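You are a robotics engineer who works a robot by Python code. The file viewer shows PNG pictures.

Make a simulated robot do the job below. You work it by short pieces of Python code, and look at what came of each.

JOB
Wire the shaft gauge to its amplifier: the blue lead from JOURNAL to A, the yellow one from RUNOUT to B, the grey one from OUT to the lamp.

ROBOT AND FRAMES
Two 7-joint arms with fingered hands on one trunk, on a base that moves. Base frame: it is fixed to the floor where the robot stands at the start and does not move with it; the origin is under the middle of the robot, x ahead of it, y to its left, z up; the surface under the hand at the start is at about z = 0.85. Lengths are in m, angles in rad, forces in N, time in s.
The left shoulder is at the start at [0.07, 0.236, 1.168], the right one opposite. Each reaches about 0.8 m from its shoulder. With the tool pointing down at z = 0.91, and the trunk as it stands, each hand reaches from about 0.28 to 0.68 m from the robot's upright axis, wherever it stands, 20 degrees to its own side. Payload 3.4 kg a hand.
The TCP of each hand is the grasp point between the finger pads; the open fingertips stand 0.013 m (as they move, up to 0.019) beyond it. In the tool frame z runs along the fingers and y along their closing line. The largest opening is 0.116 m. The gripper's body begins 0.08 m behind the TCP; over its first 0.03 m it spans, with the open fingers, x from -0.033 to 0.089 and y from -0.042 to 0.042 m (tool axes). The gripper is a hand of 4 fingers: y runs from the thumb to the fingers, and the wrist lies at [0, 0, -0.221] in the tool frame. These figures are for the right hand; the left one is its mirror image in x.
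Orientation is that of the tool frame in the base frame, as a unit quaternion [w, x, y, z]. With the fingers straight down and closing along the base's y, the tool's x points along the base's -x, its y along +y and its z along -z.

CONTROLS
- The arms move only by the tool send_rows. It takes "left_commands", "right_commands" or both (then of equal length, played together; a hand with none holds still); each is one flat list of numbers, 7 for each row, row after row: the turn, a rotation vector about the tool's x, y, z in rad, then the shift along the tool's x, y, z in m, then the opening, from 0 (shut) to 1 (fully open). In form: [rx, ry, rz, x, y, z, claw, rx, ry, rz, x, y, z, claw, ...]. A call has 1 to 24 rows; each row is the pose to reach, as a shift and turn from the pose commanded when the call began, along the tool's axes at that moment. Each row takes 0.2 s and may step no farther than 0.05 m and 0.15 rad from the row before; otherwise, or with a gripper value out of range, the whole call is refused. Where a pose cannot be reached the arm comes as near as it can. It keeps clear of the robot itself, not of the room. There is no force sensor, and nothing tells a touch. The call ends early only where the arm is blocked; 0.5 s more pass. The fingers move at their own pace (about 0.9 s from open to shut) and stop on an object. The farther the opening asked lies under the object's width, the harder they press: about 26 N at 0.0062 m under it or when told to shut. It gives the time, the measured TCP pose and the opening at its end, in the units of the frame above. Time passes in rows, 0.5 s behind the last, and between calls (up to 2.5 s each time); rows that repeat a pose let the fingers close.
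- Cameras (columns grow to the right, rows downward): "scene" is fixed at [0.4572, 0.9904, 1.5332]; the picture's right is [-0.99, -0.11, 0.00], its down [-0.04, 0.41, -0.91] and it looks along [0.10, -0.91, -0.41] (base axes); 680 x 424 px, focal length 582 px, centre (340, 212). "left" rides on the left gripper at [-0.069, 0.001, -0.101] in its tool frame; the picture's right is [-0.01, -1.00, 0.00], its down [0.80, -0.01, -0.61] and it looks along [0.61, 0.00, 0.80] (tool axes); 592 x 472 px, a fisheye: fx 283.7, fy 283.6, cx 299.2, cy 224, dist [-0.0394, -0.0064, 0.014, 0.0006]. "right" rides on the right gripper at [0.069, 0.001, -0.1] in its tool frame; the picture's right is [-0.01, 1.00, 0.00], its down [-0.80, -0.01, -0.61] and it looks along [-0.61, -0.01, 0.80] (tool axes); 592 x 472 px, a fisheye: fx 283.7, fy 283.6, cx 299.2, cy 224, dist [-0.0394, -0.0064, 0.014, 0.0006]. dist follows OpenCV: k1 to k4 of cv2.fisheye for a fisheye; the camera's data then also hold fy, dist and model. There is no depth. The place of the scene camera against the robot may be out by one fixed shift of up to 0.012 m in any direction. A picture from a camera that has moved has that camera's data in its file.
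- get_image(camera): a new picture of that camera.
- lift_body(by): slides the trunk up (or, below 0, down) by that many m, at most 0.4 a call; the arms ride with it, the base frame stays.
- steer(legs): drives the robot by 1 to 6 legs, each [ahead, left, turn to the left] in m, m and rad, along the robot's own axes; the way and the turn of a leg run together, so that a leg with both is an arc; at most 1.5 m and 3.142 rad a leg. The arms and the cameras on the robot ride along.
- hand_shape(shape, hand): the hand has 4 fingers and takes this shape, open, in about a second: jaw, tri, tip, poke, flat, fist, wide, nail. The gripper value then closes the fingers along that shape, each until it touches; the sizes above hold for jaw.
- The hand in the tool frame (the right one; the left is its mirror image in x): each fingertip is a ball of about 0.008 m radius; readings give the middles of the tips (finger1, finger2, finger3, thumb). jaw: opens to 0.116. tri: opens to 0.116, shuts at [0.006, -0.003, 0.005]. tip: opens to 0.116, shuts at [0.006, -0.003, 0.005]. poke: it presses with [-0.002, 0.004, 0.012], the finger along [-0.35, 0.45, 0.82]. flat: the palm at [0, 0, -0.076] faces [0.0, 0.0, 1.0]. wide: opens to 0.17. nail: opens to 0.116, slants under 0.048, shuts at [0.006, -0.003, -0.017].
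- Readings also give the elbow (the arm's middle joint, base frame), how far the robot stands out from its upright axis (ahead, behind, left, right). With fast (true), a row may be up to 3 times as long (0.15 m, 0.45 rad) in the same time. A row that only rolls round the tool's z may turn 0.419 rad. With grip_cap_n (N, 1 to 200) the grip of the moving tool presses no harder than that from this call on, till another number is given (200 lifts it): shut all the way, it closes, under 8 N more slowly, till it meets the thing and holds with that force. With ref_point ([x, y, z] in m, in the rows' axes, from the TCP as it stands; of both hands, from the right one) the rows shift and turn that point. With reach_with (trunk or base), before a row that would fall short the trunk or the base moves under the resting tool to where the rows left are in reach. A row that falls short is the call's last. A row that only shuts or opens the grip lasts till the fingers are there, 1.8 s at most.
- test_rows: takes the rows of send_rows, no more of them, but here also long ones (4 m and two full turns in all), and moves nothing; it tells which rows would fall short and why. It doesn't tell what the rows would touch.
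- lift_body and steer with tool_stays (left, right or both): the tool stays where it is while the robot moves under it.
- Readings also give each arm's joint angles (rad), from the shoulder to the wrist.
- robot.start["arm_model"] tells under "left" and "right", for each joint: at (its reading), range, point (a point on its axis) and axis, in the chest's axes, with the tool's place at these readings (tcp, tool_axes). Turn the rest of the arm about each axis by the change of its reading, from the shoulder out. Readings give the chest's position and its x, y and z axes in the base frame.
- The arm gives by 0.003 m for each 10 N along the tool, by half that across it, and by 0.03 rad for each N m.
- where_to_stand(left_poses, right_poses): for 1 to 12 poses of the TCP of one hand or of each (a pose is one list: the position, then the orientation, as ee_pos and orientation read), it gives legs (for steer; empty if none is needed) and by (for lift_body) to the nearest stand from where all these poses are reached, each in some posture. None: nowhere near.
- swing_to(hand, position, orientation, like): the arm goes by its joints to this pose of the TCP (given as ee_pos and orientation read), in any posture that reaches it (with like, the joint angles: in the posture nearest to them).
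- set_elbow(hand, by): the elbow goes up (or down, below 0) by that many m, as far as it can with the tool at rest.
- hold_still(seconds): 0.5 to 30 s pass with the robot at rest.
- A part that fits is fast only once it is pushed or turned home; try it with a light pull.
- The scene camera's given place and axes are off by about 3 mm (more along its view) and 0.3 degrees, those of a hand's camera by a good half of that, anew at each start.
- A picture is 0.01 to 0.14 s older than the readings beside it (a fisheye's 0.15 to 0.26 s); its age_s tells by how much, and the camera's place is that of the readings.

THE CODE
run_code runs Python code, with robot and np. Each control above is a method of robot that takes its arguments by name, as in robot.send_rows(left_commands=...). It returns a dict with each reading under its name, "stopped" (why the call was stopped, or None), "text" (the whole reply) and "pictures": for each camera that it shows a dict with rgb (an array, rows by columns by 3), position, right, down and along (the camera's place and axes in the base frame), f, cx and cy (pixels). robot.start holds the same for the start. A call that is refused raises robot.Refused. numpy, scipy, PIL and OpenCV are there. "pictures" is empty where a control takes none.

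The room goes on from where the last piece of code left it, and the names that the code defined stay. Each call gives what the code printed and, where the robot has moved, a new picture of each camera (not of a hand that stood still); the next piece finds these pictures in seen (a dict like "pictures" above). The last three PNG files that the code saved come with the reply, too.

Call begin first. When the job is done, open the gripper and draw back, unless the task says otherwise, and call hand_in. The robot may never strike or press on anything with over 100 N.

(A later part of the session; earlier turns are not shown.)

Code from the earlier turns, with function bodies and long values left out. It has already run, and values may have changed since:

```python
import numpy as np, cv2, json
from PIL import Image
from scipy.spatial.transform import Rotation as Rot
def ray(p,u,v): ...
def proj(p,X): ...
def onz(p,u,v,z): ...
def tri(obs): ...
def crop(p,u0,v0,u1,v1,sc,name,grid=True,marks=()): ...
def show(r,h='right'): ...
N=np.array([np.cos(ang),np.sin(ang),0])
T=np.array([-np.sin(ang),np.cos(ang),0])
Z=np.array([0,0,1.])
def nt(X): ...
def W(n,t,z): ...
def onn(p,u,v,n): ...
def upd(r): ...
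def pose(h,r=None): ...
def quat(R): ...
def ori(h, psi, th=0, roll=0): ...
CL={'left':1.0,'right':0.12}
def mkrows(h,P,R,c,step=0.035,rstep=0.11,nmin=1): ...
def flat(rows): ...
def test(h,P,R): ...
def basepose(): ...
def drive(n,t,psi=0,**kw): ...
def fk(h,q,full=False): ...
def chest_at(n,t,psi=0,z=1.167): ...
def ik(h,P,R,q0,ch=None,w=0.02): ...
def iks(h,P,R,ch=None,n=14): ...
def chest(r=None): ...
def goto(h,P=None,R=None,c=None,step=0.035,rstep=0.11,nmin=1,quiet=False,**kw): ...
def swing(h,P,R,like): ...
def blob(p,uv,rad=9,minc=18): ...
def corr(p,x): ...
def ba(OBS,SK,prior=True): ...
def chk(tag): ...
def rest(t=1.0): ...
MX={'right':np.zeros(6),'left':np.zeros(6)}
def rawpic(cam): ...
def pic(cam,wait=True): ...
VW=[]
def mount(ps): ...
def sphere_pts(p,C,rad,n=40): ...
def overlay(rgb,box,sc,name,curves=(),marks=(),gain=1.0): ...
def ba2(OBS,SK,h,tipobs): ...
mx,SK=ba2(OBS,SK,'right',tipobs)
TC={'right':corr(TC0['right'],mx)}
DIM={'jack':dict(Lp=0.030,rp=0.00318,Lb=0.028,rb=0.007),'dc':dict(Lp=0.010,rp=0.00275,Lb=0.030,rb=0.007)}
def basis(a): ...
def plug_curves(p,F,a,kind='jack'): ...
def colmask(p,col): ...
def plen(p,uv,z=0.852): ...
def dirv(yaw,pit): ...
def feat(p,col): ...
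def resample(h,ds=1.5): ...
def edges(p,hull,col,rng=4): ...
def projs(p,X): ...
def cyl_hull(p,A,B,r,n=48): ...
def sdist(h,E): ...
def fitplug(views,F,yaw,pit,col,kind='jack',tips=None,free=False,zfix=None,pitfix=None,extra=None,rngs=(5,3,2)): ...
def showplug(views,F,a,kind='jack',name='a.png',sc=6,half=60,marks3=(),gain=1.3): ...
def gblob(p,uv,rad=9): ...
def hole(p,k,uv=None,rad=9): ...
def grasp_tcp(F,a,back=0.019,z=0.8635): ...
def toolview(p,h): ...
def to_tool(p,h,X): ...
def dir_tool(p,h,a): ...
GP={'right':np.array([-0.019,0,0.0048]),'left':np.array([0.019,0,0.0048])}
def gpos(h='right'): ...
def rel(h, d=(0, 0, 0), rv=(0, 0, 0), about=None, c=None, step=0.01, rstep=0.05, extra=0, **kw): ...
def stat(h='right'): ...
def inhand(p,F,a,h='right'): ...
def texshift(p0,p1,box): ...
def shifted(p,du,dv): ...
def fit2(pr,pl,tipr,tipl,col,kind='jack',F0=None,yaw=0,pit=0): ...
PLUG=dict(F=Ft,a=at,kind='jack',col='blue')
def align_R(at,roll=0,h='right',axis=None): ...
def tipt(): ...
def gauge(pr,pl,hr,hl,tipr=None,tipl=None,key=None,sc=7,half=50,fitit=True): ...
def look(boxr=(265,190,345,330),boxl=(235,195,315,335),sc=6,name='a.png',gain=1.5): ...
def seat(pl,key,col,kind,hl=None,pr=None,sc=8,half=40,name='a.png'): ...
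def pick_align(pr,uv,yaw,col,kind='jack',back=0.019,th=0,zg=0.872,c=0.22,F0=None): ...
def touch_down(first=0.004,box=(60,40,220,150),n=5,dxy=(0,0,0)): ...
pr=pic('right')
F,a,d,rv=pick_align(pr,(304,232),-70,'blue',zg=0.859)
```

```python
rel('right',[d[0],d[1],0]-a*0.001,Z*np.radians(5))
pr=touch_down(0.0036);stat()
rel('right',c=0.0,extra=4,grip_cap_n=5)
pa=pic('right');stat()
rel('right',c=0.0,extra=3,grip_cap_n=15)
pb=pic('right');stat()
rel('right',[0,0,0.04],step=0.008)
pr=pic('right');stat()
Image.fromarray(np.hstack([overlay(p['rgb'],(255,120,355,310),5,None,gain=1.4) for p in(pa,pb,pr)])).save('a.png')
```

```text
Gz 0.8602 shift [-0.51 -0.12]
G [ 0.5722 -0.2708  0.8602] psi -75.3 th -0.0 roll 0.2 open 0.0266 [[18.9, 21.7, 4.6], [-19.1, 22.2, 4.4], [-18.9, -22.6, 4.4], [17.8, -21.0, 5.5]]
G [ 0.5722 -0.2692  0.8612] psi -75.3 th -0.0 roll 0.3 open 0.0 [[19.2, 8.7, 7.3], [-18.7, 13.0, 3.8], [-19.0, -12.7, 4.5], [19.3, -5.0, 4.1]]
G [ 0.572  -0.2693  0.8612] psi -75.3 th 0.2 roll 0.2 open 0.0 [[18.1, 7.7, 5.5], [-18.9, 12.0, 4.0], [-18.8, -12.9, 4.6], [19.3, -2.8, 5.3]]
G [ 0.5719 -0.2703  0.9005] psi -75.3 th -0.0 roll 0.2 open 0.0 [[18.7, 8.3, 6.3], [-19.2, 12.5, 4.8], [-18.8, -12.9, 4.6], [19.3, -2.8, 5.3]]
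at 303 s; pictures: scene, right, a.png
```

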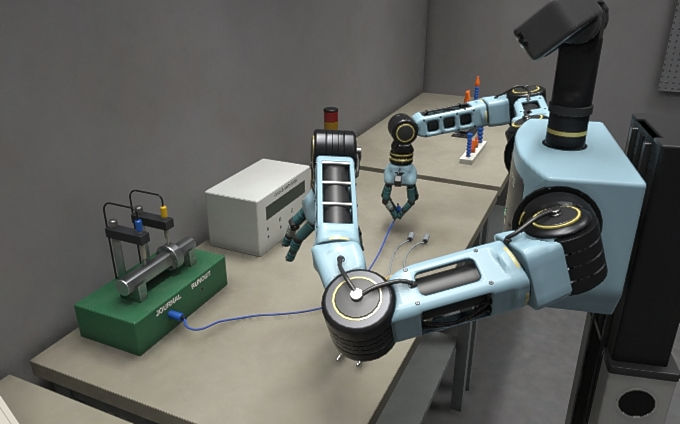

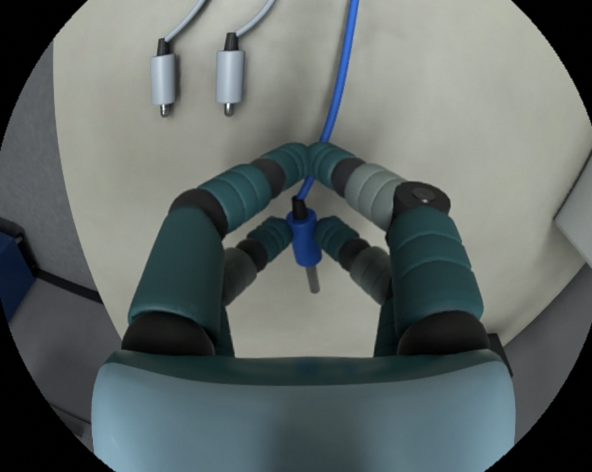

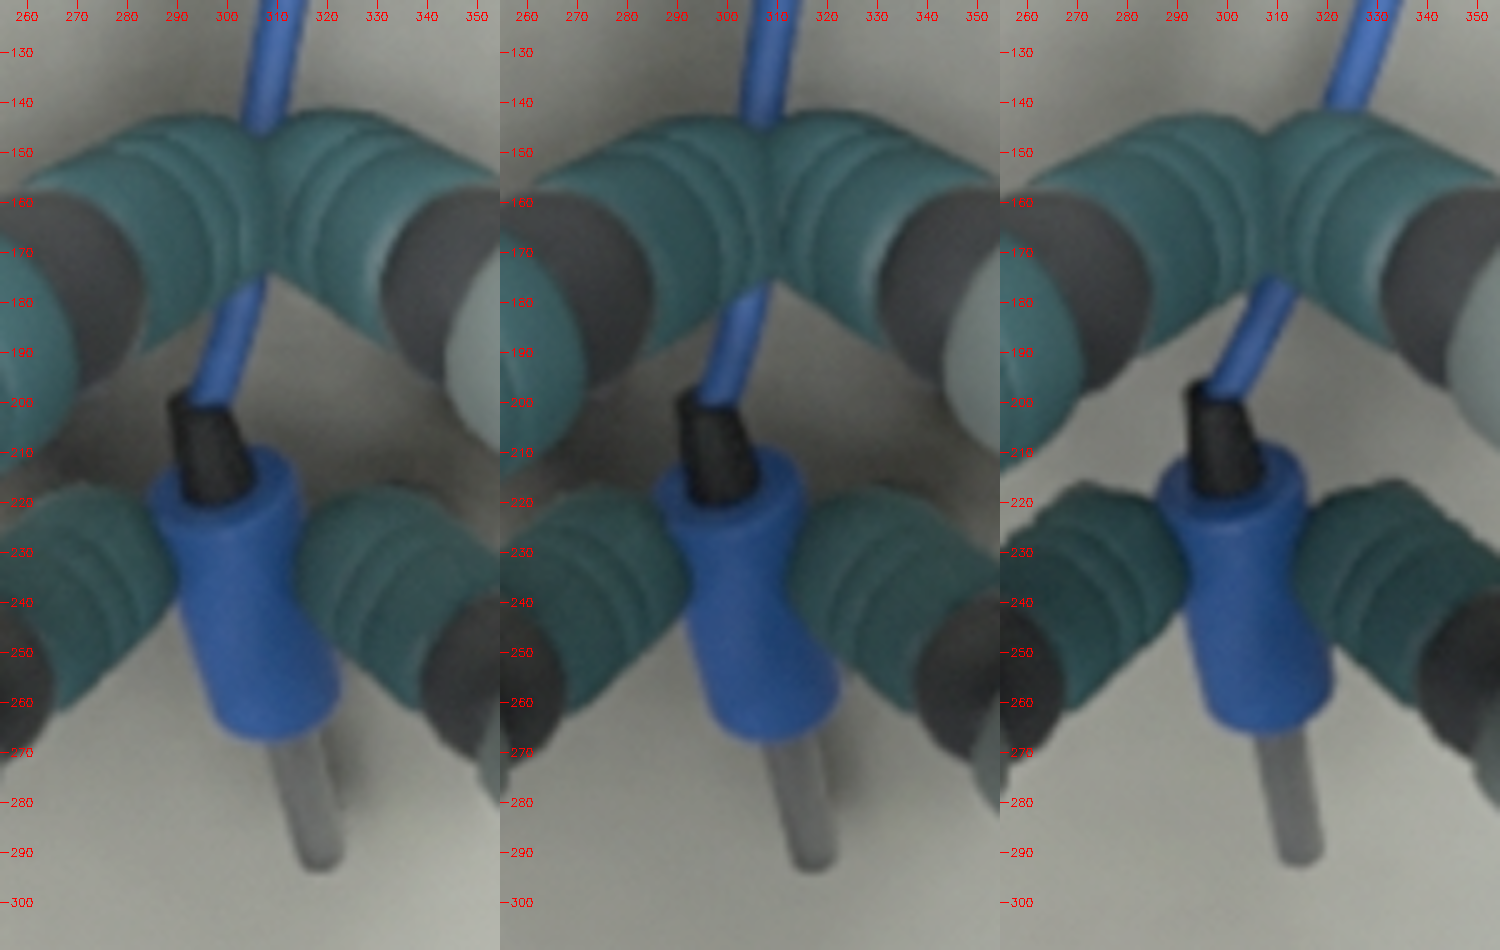

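```python
goto('right',W(0.62,-0.16,0.93),ori('right',-40,0),step=0.02,rstep=0.07,quiet=True)
goto('right',W(0.66,-0.03,0.92),ori('right',-6,0),step=0.02,rstep=0.07)
goto('left',W(0.66,0.13,0.97),ori('left',-75,40))
pr=pic('right');pl=pic('left',False);stat()
crop(pr,250,170,360,320,6,'a.png')
overlay(pl['rgb'],(210,160,370,360),5,'b.png',gain=1.4);0
```

```text
right at [ 0.6599 -0.029   0.921 ] err mm [-0.1  1.   1. ] rot err deg 0.52 open 0.0 q [ 1.29  0.91 -1.31  1.69  1.4  -1.62 -0.49]
left at [0.6641 0.1287 0.9716] err mm [ 4.1 -1.3  1.6] rot err deg 0.23 open 0.1161 q [ 1.13  0.2  -1.02  1.31 -1.74  1.27  0.95]
G [ 0.6793 -0.0299  0.9154] psi -6.2 th 0.5 roll -0.1 open 0.0 [[18.7, 8.3, 6.3], [-18.9, 11.5, 4.0], [-18.8, -12.9, 4.6], [19.3, -2.8, 5.3]]
at 311 s; pictures: scene, right, left, a.png, b.png
```

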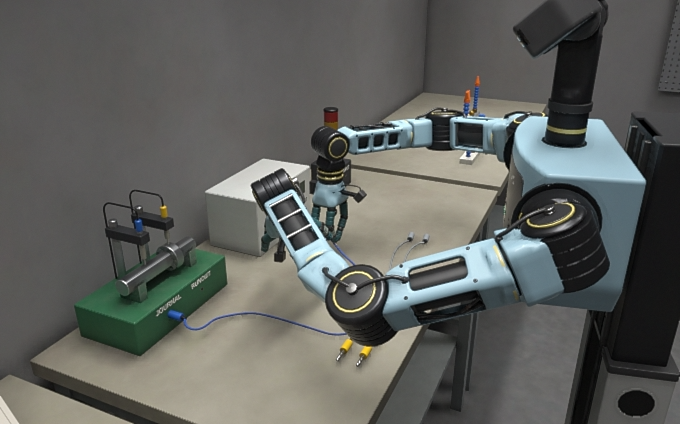

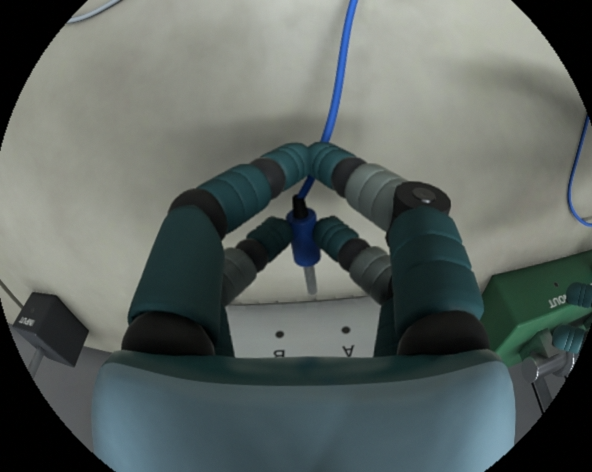

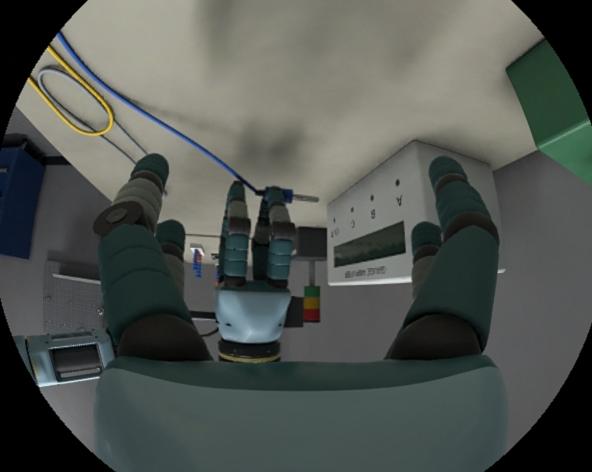

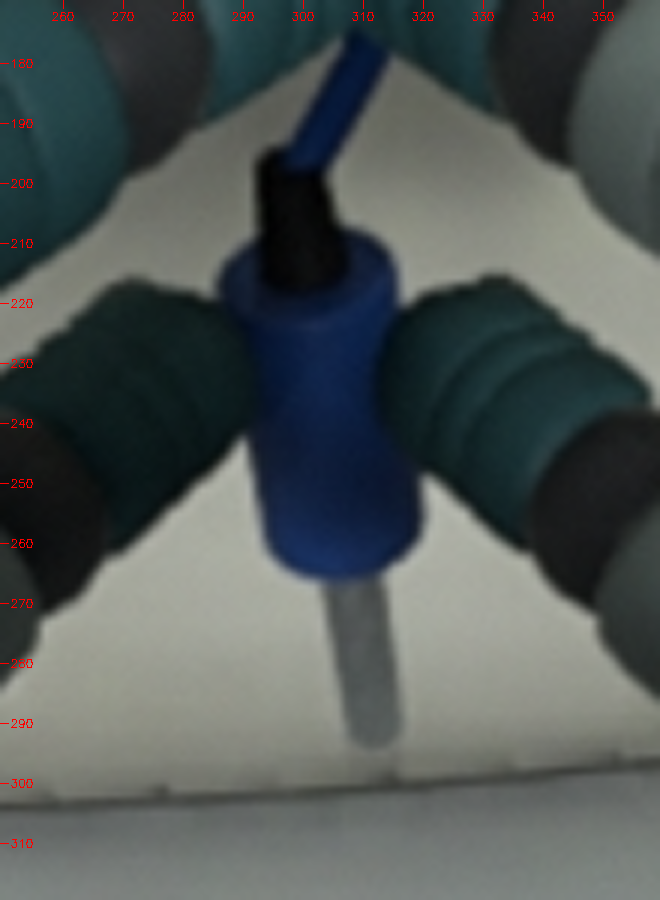

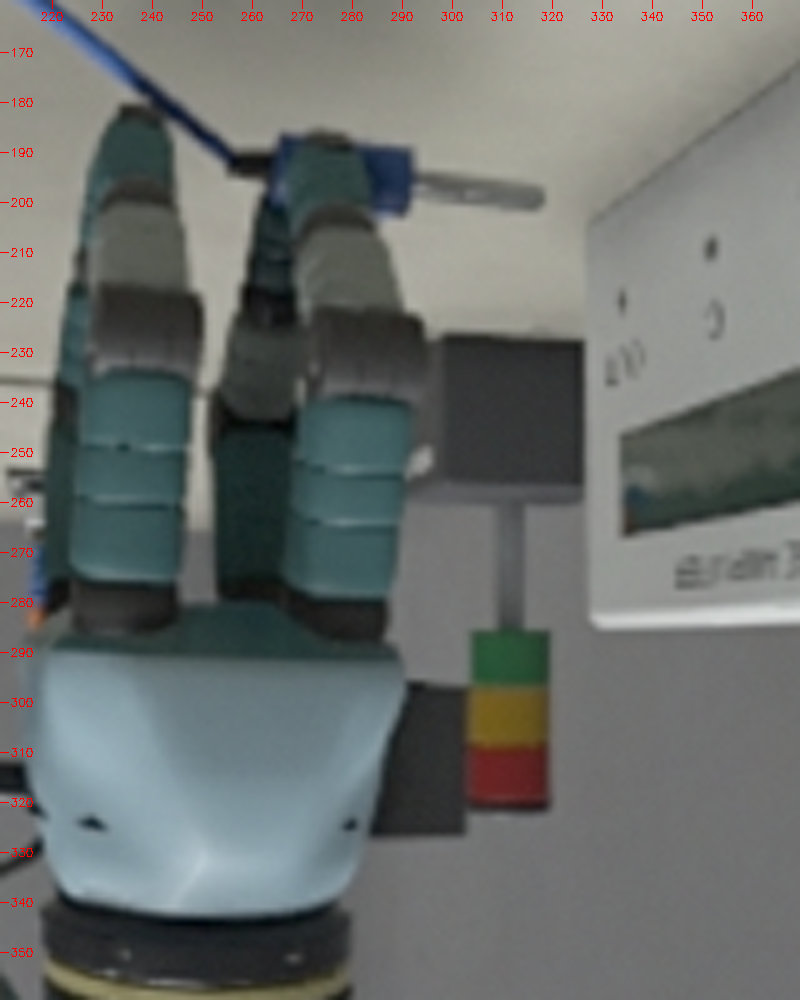

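```python
F,a,pr2,pl2=fit2(pr,pl,(311.7,289.7),(315.7,199),'blue',yaw=0.0,pit=0.0)
Ft,at=inhand(pr2,F,a);PLUG.update(F=Ft,a=at)
Mc=np.column_stack([pr['right'],pr['down'],pr['along']]);Mt=np.column_stack([TC['right']['right'],TC['right']['down'],TC['right']['along']])
Rn=Mc@Mt.T;Pn=pr['position']-Rn@TC['right']['position']
for yy in (0,0.012,0.02):
  for uv in [(303,297),(303,326),(290,292),(294.5,228)]:
    o,d=ray(pl2,*uv);o=Rn.T@(o-Pn);d=Rn.T@d;print(yy,uv,o+d*(yy-o[1])/d[1])
print('amp top',nt(onn(pl2,328,284,0.818)),nt(onn(pl2,400,283,0.818)))
p=VW[6];p=corr(p,MX['right']);print('amp top',nt(onn(p,305,278,0.818)), 'amp right edge',nt(onn(p,192,200,0.818)))
overlay(VW[6]['rgb'],(170,110,460,310),4,'b.png');0
```

```text
tip [ 0.7258 -0.0298  0.9122] [[-0.0, -1.3], [0.4, 0.6]]
F [ 0.6989 -0.0302  0.9112] yaw 0.8 pitch 2.3 Lb,rb [0.0275 0.007 ] med res 0.18 [59, 33]
  pinch is 20.2 mm behind front; axis off the pinch (tool)  [-0.2 -0.3  5.4] axis in tool [-0.9922  0.1207 -0.0304]
0 (303, 297) [-0.0547  0.     -0.0931]
0 (303, 326) [-0.0551  0.     -0.1229]
0 (290, 292) [-0.0408  0.     -0.0881]
0 (294.5, 228) [-0.0446  0.     -0.0234]
0.012 (303, 297) [-0.0497  0.012  -0.0927]
0.012 (303, 326) [-0.0501  0.012  -0.1211]
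0.012 (290, 292) [-0.0365  0.012  -0.0879]
0.012 (294.5, 228) [-0.0401  0.012  -0.0261]
0.02 (303, 297) [-0.0464  0.02   -0.0924]
0.02 (303, 326) [-0.0467  0.02   -0.1199]
0.02 (290, 292) [-0.0336  0.02   -0.0878]
0.02 (294.5, 228) [-0.0371  0.02   -0.0279]
amp top [ 0.818  -0.233   0.9988] [ 0.818  -0.0155  1.0025]
amp top [ 0.818  -0.1264  1.0071] amp right edge [ 0.818  -0.2311  0.9376]
at 311 s; pictures: a.png, b.png
```

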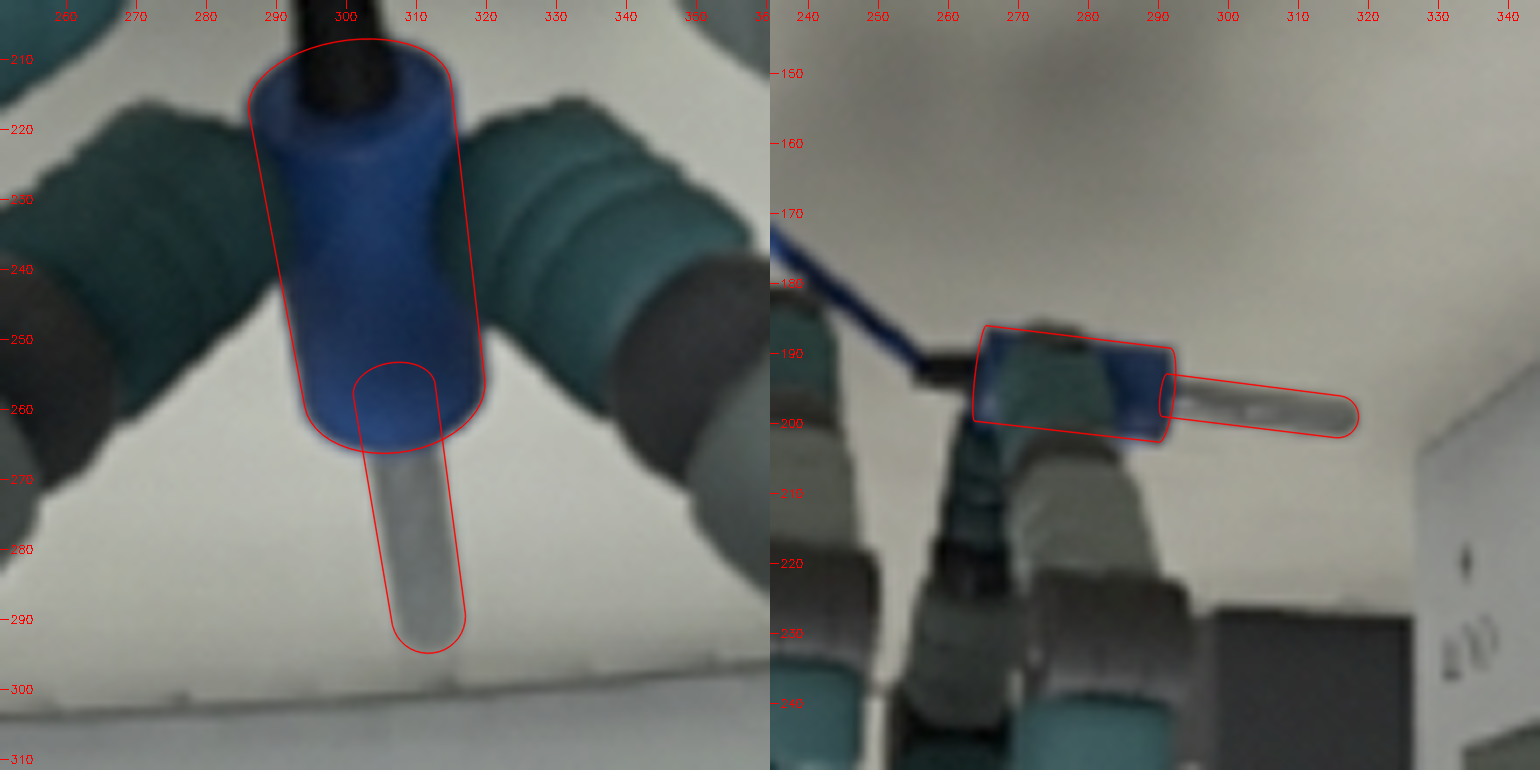

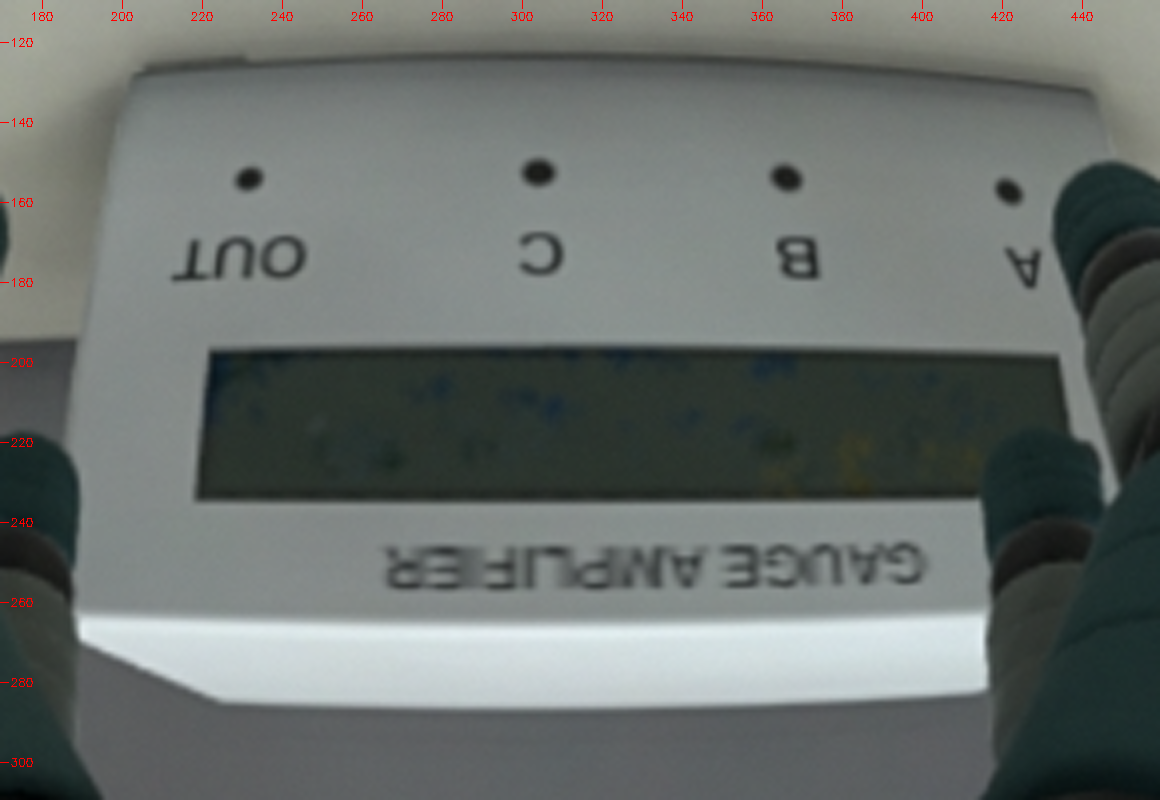

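```python
print(nt(onn(p,305,264,0.818)))
Ri=align_R(PLUG['a'])
Pi=SK['A']-N*0.018-Ri@tipt()
goto('left',W(0.70,0.16,0.93),ori('left',-62,35),quiet=True)
goto('right',Pi-N*0.02+Z*0.01,Ri,step=0.02)
goto('right',Pi,Ri,step=0.01)
goto('left',W(0.715,0.14,0.905),ori('left',-58,35))
pr=pic('right');pl=pic('left',False);stat()
hr=hole(pr,'A');hl=hole(pl,'A',rad=7);print(hr,hl)
overlay(pr['rgb'],(250,200,360,340),6,'a.png',marks=[proj(pr,SK['A'])],gain=1.2)
overlay(pl['rgb'],(220,190,360,310),7,'b.png',marks=[proj(pl,SK['A'])],gain=1.2);0
```

```text
[ 0.818  -0.1264  0.9955]
right at [ 0.7113 -0.004   0.9123] err mm [0.2 0.1 1.5] rot err deg 0.5 open 0.0 q [ 1.35  0.7  -1.36  1.34  1.42 -1.61 -0.63]
right at [ 0.7306 -0.0061  0.8984] err mm [-0.6 -2.  -2.4] rot err deg 0.36 open 0.0 q [ 1.35  0.64 -1.37  1.2   1.39 -1.59 -0.68]
left at [0.7158 0.1397 0.9051] err mm [ 0.8 -0.3  0.1] rot err deg 0.23 open 0.1161 q [ 1.12  0.1  -1.11  1.08 -1.92  1.12  1.16]
G [ 0.7493 -0.0085  0.8933] psi -7.1 th -1.5 roll -0.3 open 0.0 [[18.7, 8.3, 6.3], [-18.9, 11.5, 4.0], [-18.8, -12.9, 4.6], [19.3, -2.8, 5.3]]
(array([318.7424, 309.7474]), np.float64(10.036996683231399)) (array([305.5741, 254.1965]), np.float64(5.317981749475346))
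at 316 s; pictures: scene, right, left, a.png, b.png
```

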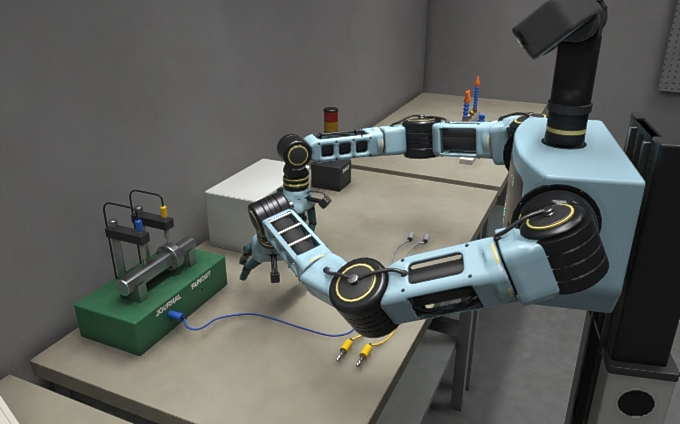

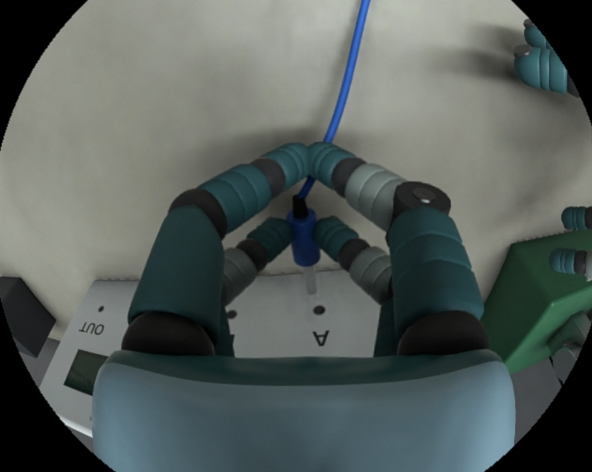

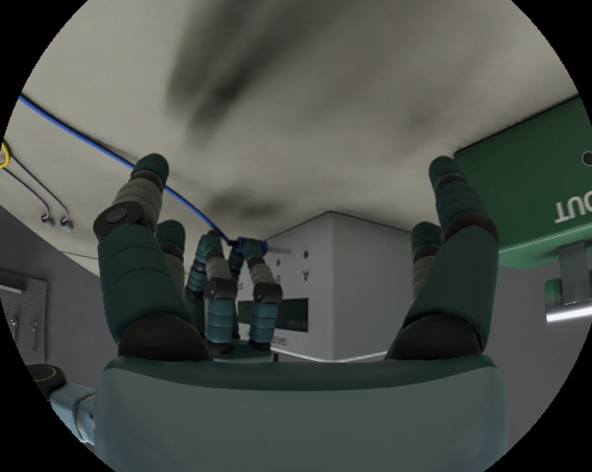

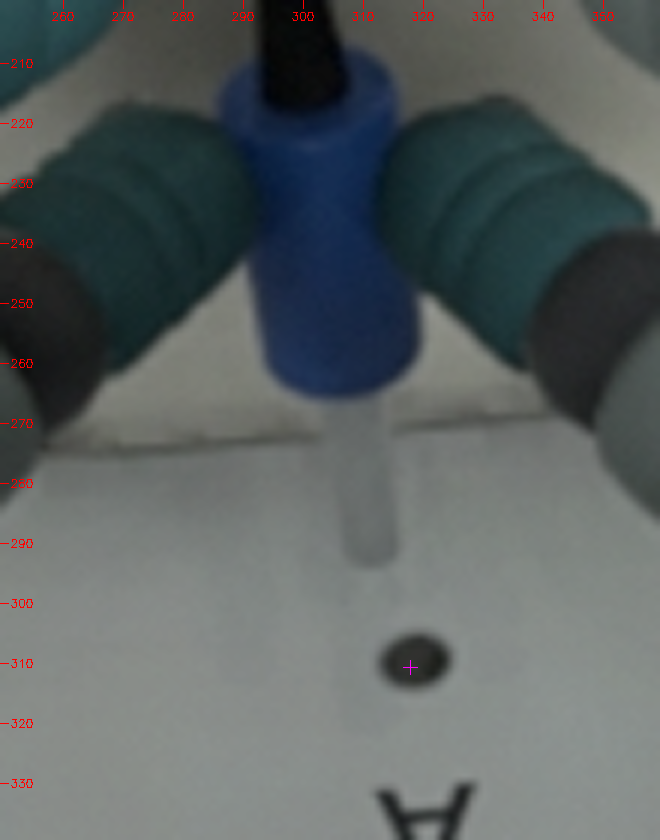

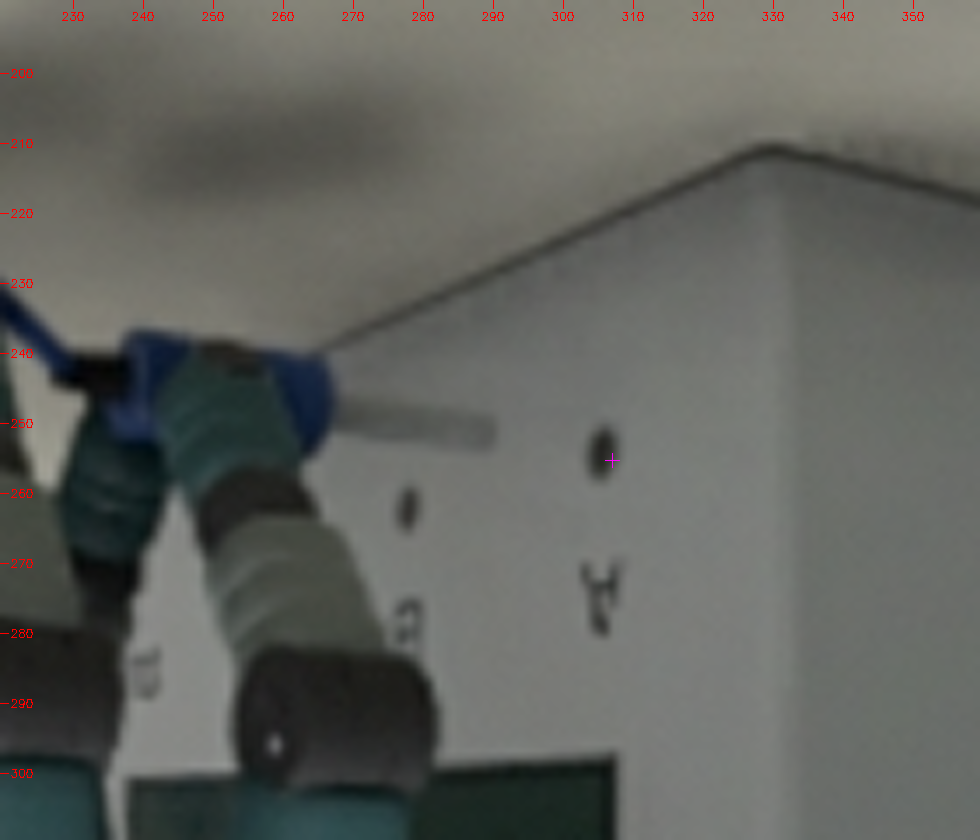

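```python
off,yw,pt=gauge(pr,pl,hr[0],hl[0],(311.2,289.3),(287.7,251.2))
def correct(off,yw,pt,to=-5.0):
    tip=PLUG['F_last']+PLUG['a_last']*DIM[PLUG['kind']]['Lp']
    rel('right',W((to-off[0])/1000,-off[1]/1000,-off[2]/1000),-Z*np.radians(yw)+T*np.radians(pt),about=tip,step=0.005)
correct(off,yw,pt)
pr,pl=look((270,240,350,330),(245,210,325,300),8,'b.png',1.2)
```

```text
hole [ 0.8164 -0.0061  0.8897] [[-0.3, -0.9], [0.4, 0.5]]
F [ 0.7698 -0.0087  0.8888] yaw -0.7 pitch -0.5 Lb,rb [0.0275 0.007 ] med res 0.18 [59, 30]
TIP minus hole (n,t,z) mm [-16.7  -2.9  -1.2]  body front [-46.7  -2.6  -0.9]
  pinch is 19.1 mm behind front; axis off the pinch (tool)  [-0.1 -0.3  3.9] axis in tool [-0.9934  0.1131 -0.0164]
G [ 0.7602 -0.0049  0.8958] psi -6.2 th -0.8 roll -0.5 open 0.0 [[18.7, 8.3, 6.3], [-18.9, 11.5, 4.0], [-18.8, -12.9, 4.6], [19.3, -2.8, 5.3]]
at 318 s; pictures: scene, right, a.png, b.png
```

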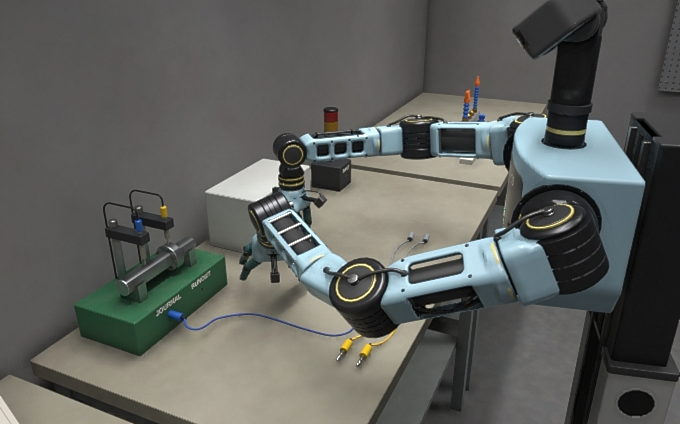

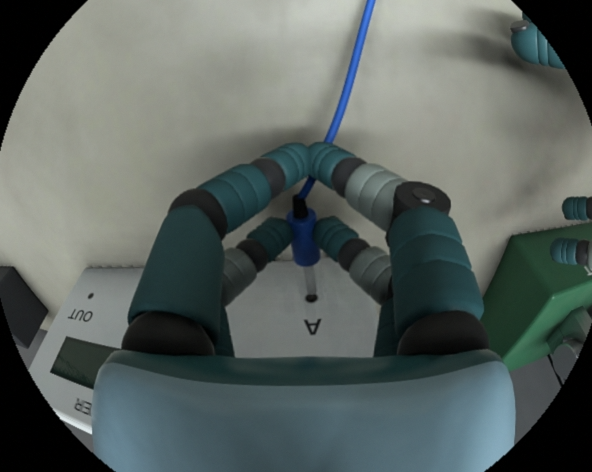

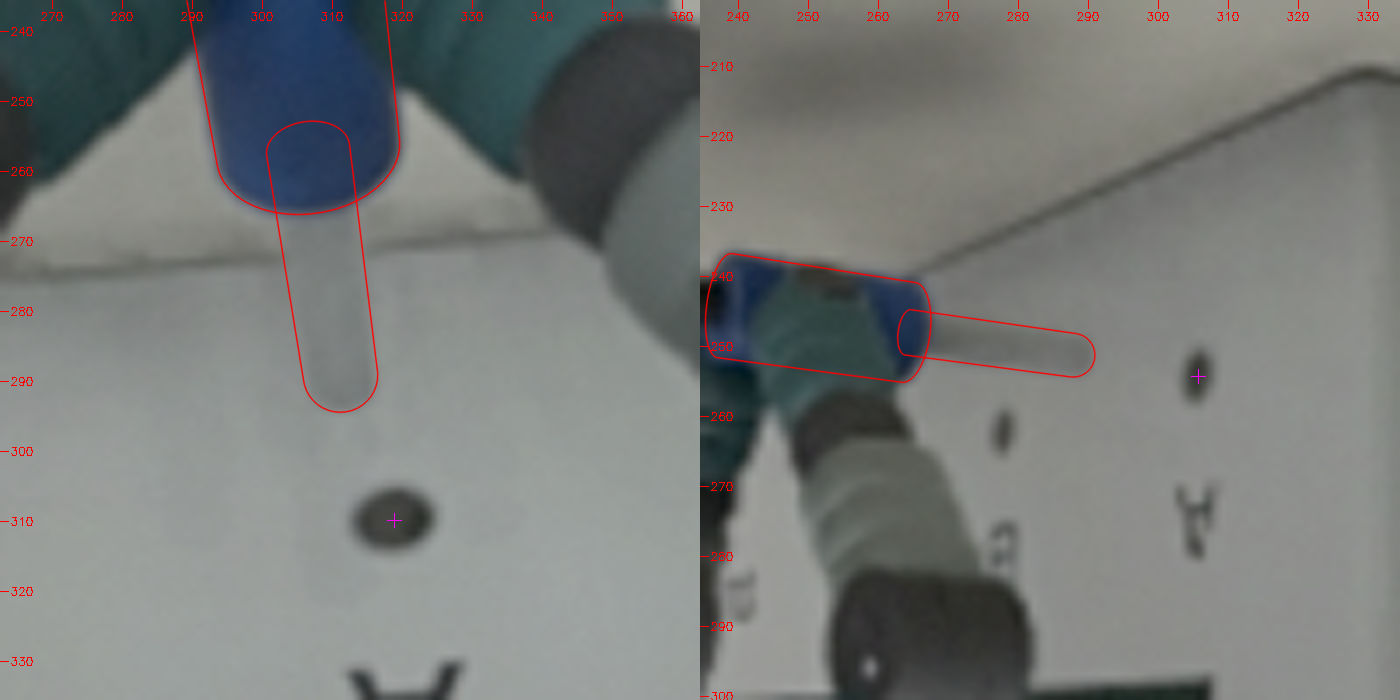

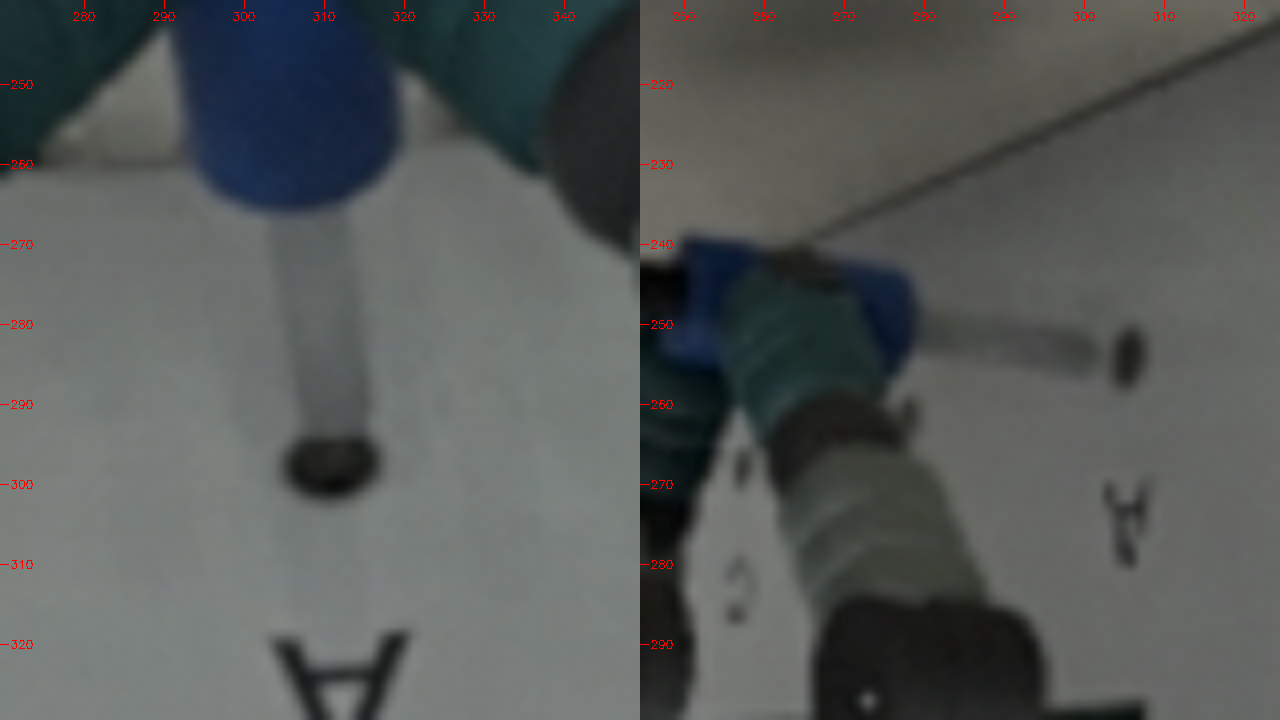

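```python
rel('right',W(0.002,-0.0004,-0.0002))
rel('right',N*0.016,step=0.002)
pr,pl=look((265,190,345,330),(245,195,325,335),6,'a.png',1.2)
```

```text
G [ 0.7775 -0.0053  0.8958] psi -6.2 th -0.9 roll -0.6 open 0.0 [[18.7, 8.3, 6.3], [-18.9, 11.5, 4.0], [-18.8, -12.9, 4.6], [19.3, -2.8, 5.3]]
at 322 s; pictures: scene, right, a.png
```

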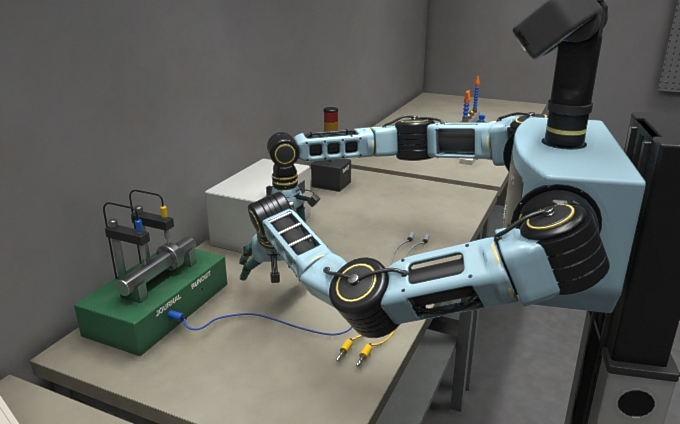

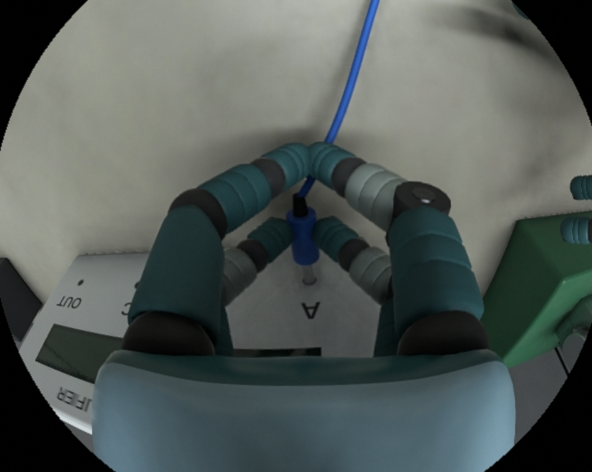

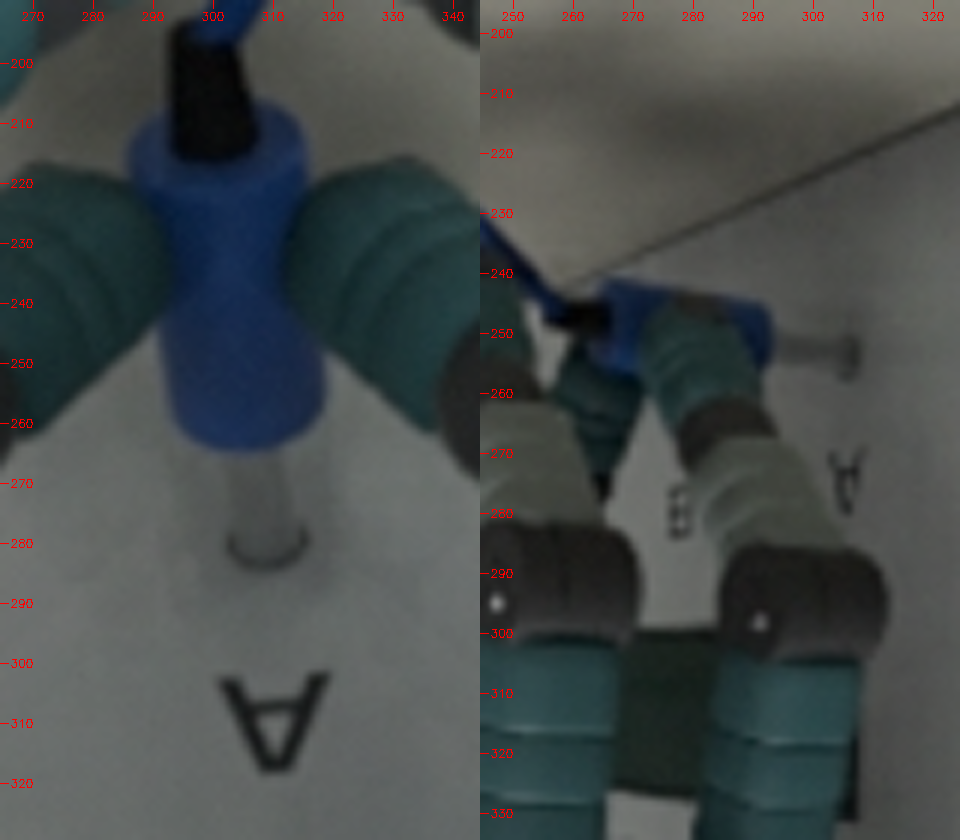

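```python
rel('right',c=0.0,extra=2,grip_cap_n=1.5)
pr,pl=look((265,170,345,330),(245,185,325,345),5,'a.png',1.2)
rel('right',[0,0,0],-T*np.radians(12)+Z*np.radians(6),about=GP['right']+[0,0,0.002],rstep=0.02)
pr,pl=look((265,170,345,330),(245,185,325,345),5,'b.png',1.2)
```

```text
G [ 0.7778 -0.0054  0.8959] psi -6.2 th -0.8 roll -0.5 open 0.0 [[18.8, 7.8, 7.0], [-19.0, 12.3, 4.2], [-19.1, -12.6, 5.3], [19.2, -4.3, 6.4]]
G [ 0.7794 -0.0065  0.8959] psi -0.6 th 10.8 roll 0.4 open 0.0 [[18.8, 7.8, 7.0], [-19.1, 11.8, 4.8], [-18.8, -12.4, 3.2], [19.2, -4.3, 6.4]]
at 328 s; pictures: scene, right, a.png, b.png
```

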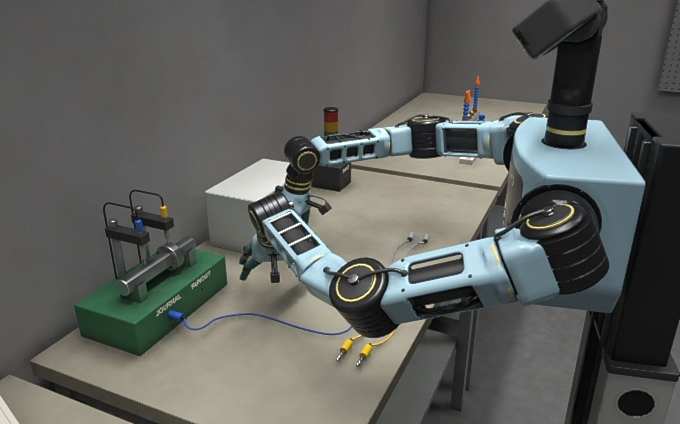

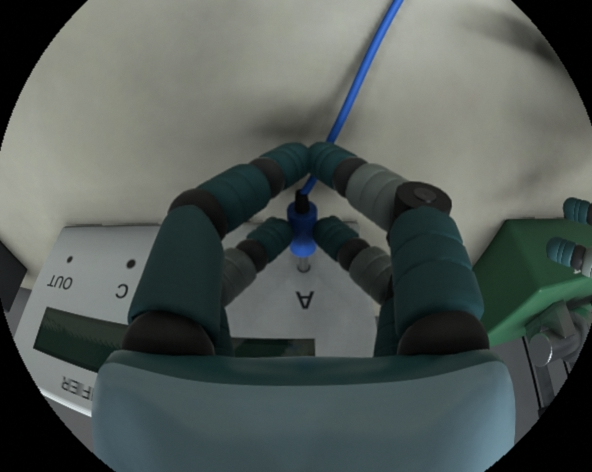

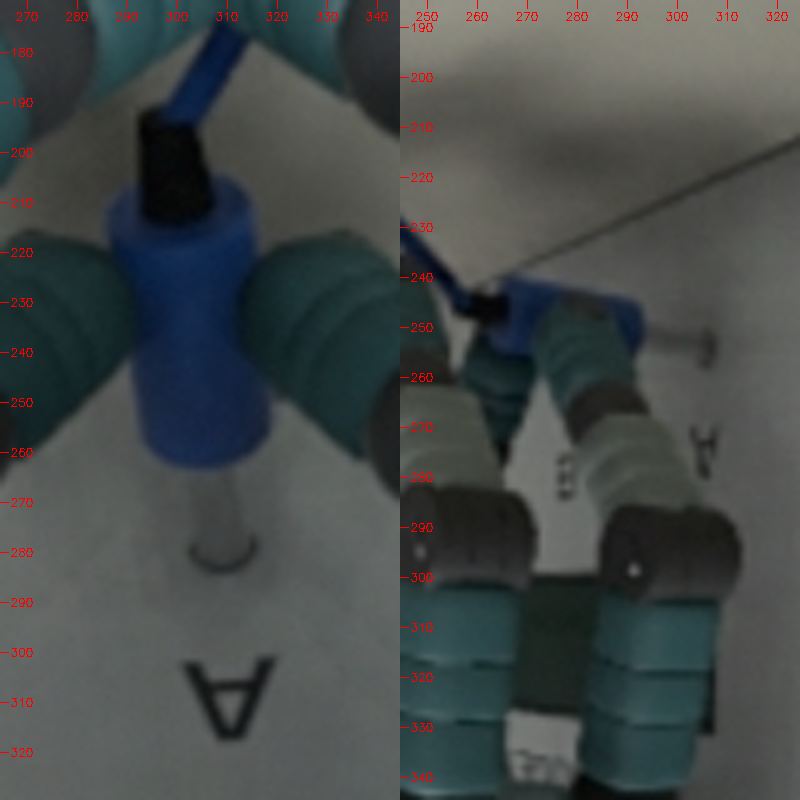

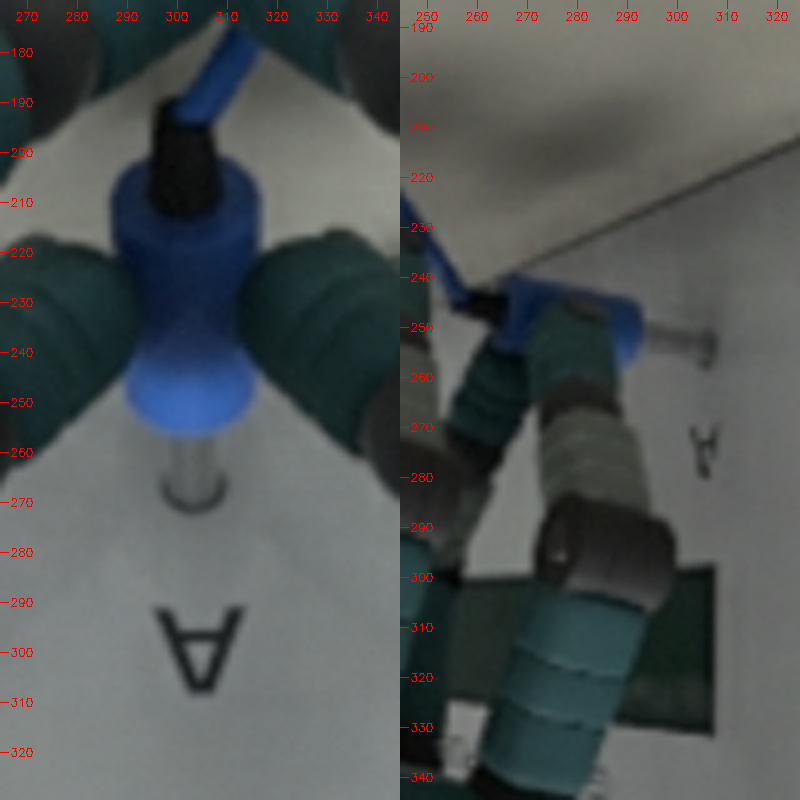

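```python
hl=np.array([305.6,254.2]);hr=np.array([303.2,266.8])
H,e=tri([(pr,*hr),(pl,*hl)]);print(nt(H),e)
pr2=shifted(pr,*(hr-proj(pr,H)));pl2=shifted(pl,*(hl-proj(pl,H)))
def thru(F,a):
    d=H-F;return (d-(d@a)*a)*3000
F,a=fitplug([pr2,pl2],H-N*0.017-Z*0.001,0,0.05,'blue',extra=thru,rngs=(4,3,2))
print(nt(F-H)*1000);Ft,at=inhand(pr2,F,a)
showplug([pr2,pl2],F,a,half=50,sc=7)
```

```text
[ 0.8163 -0.0059  0.8901] [[-0.2, -1.2], [0.4, 0.6]]
F [ 0.7972 -0.0061  0.8893] yaw 0.5 pitch 2.4 Lb,rb [0.0275 0.007 ] med res 0.18 [63, 24]
[-19.0801  -0.1731  -0.7878]
  pinch is 18.1 mm behind front; axis off the pinch (tool)  [ 1.  -0.5  7.1] axis in tool [-0.9893  0.0189  0.1448]
at 328 s; pictures: a.png
```

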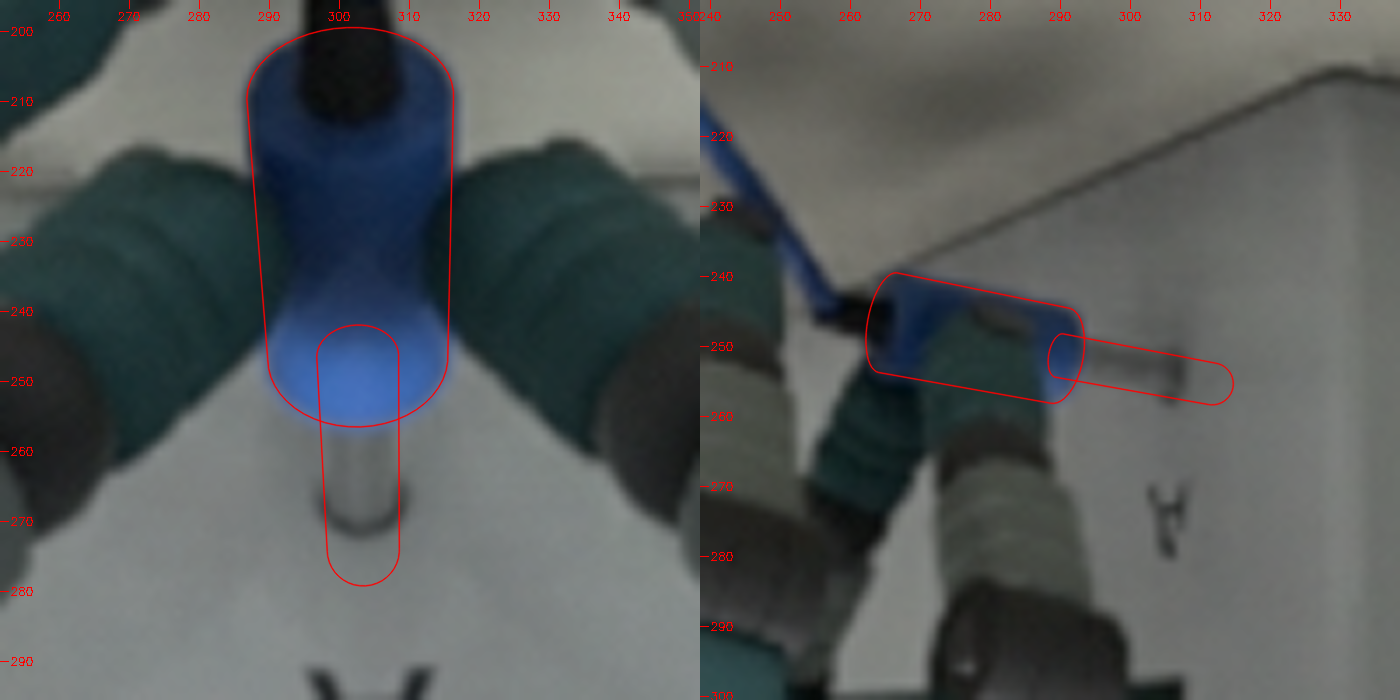

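```python
def regrip(d,c=0.16,cap=15):
    p0,R0=pose('right');dt=R0.T@np.array(d)
    rows=[[0,0,0,0,0,0,c],[0,0,0,*(dt*0.5),c],[0,0,0,*dt,c],[0,0,0,*dt,c],[0,0,0,*dt,c],[0,0,0,*dt,0],[0,0,0,*dt,0],[0,0,0,*dt,0]]
    CL['right']=0.0
    return upd(robot.send_rows(right_commands=flat(rows),grip_cap_n=cap))
regrip(W(-0.001,-0.0003,-0.007))
pr,pl=look((265,170,345,330),(245,185,325,345),5,'b.png',1.2)
```

```text
G [ 0.778 -0.008  0.888] psi -0.6 th 10.8 roll 0.4 open 0.0 [[19.2, 5.7, 5.8], [-19.2, 13.0, 5.5], [-18.9, -12.3, 5.0], [19.2, -3.0, 4.3]]
at 332 s; pictures: scene, right, b.png
```

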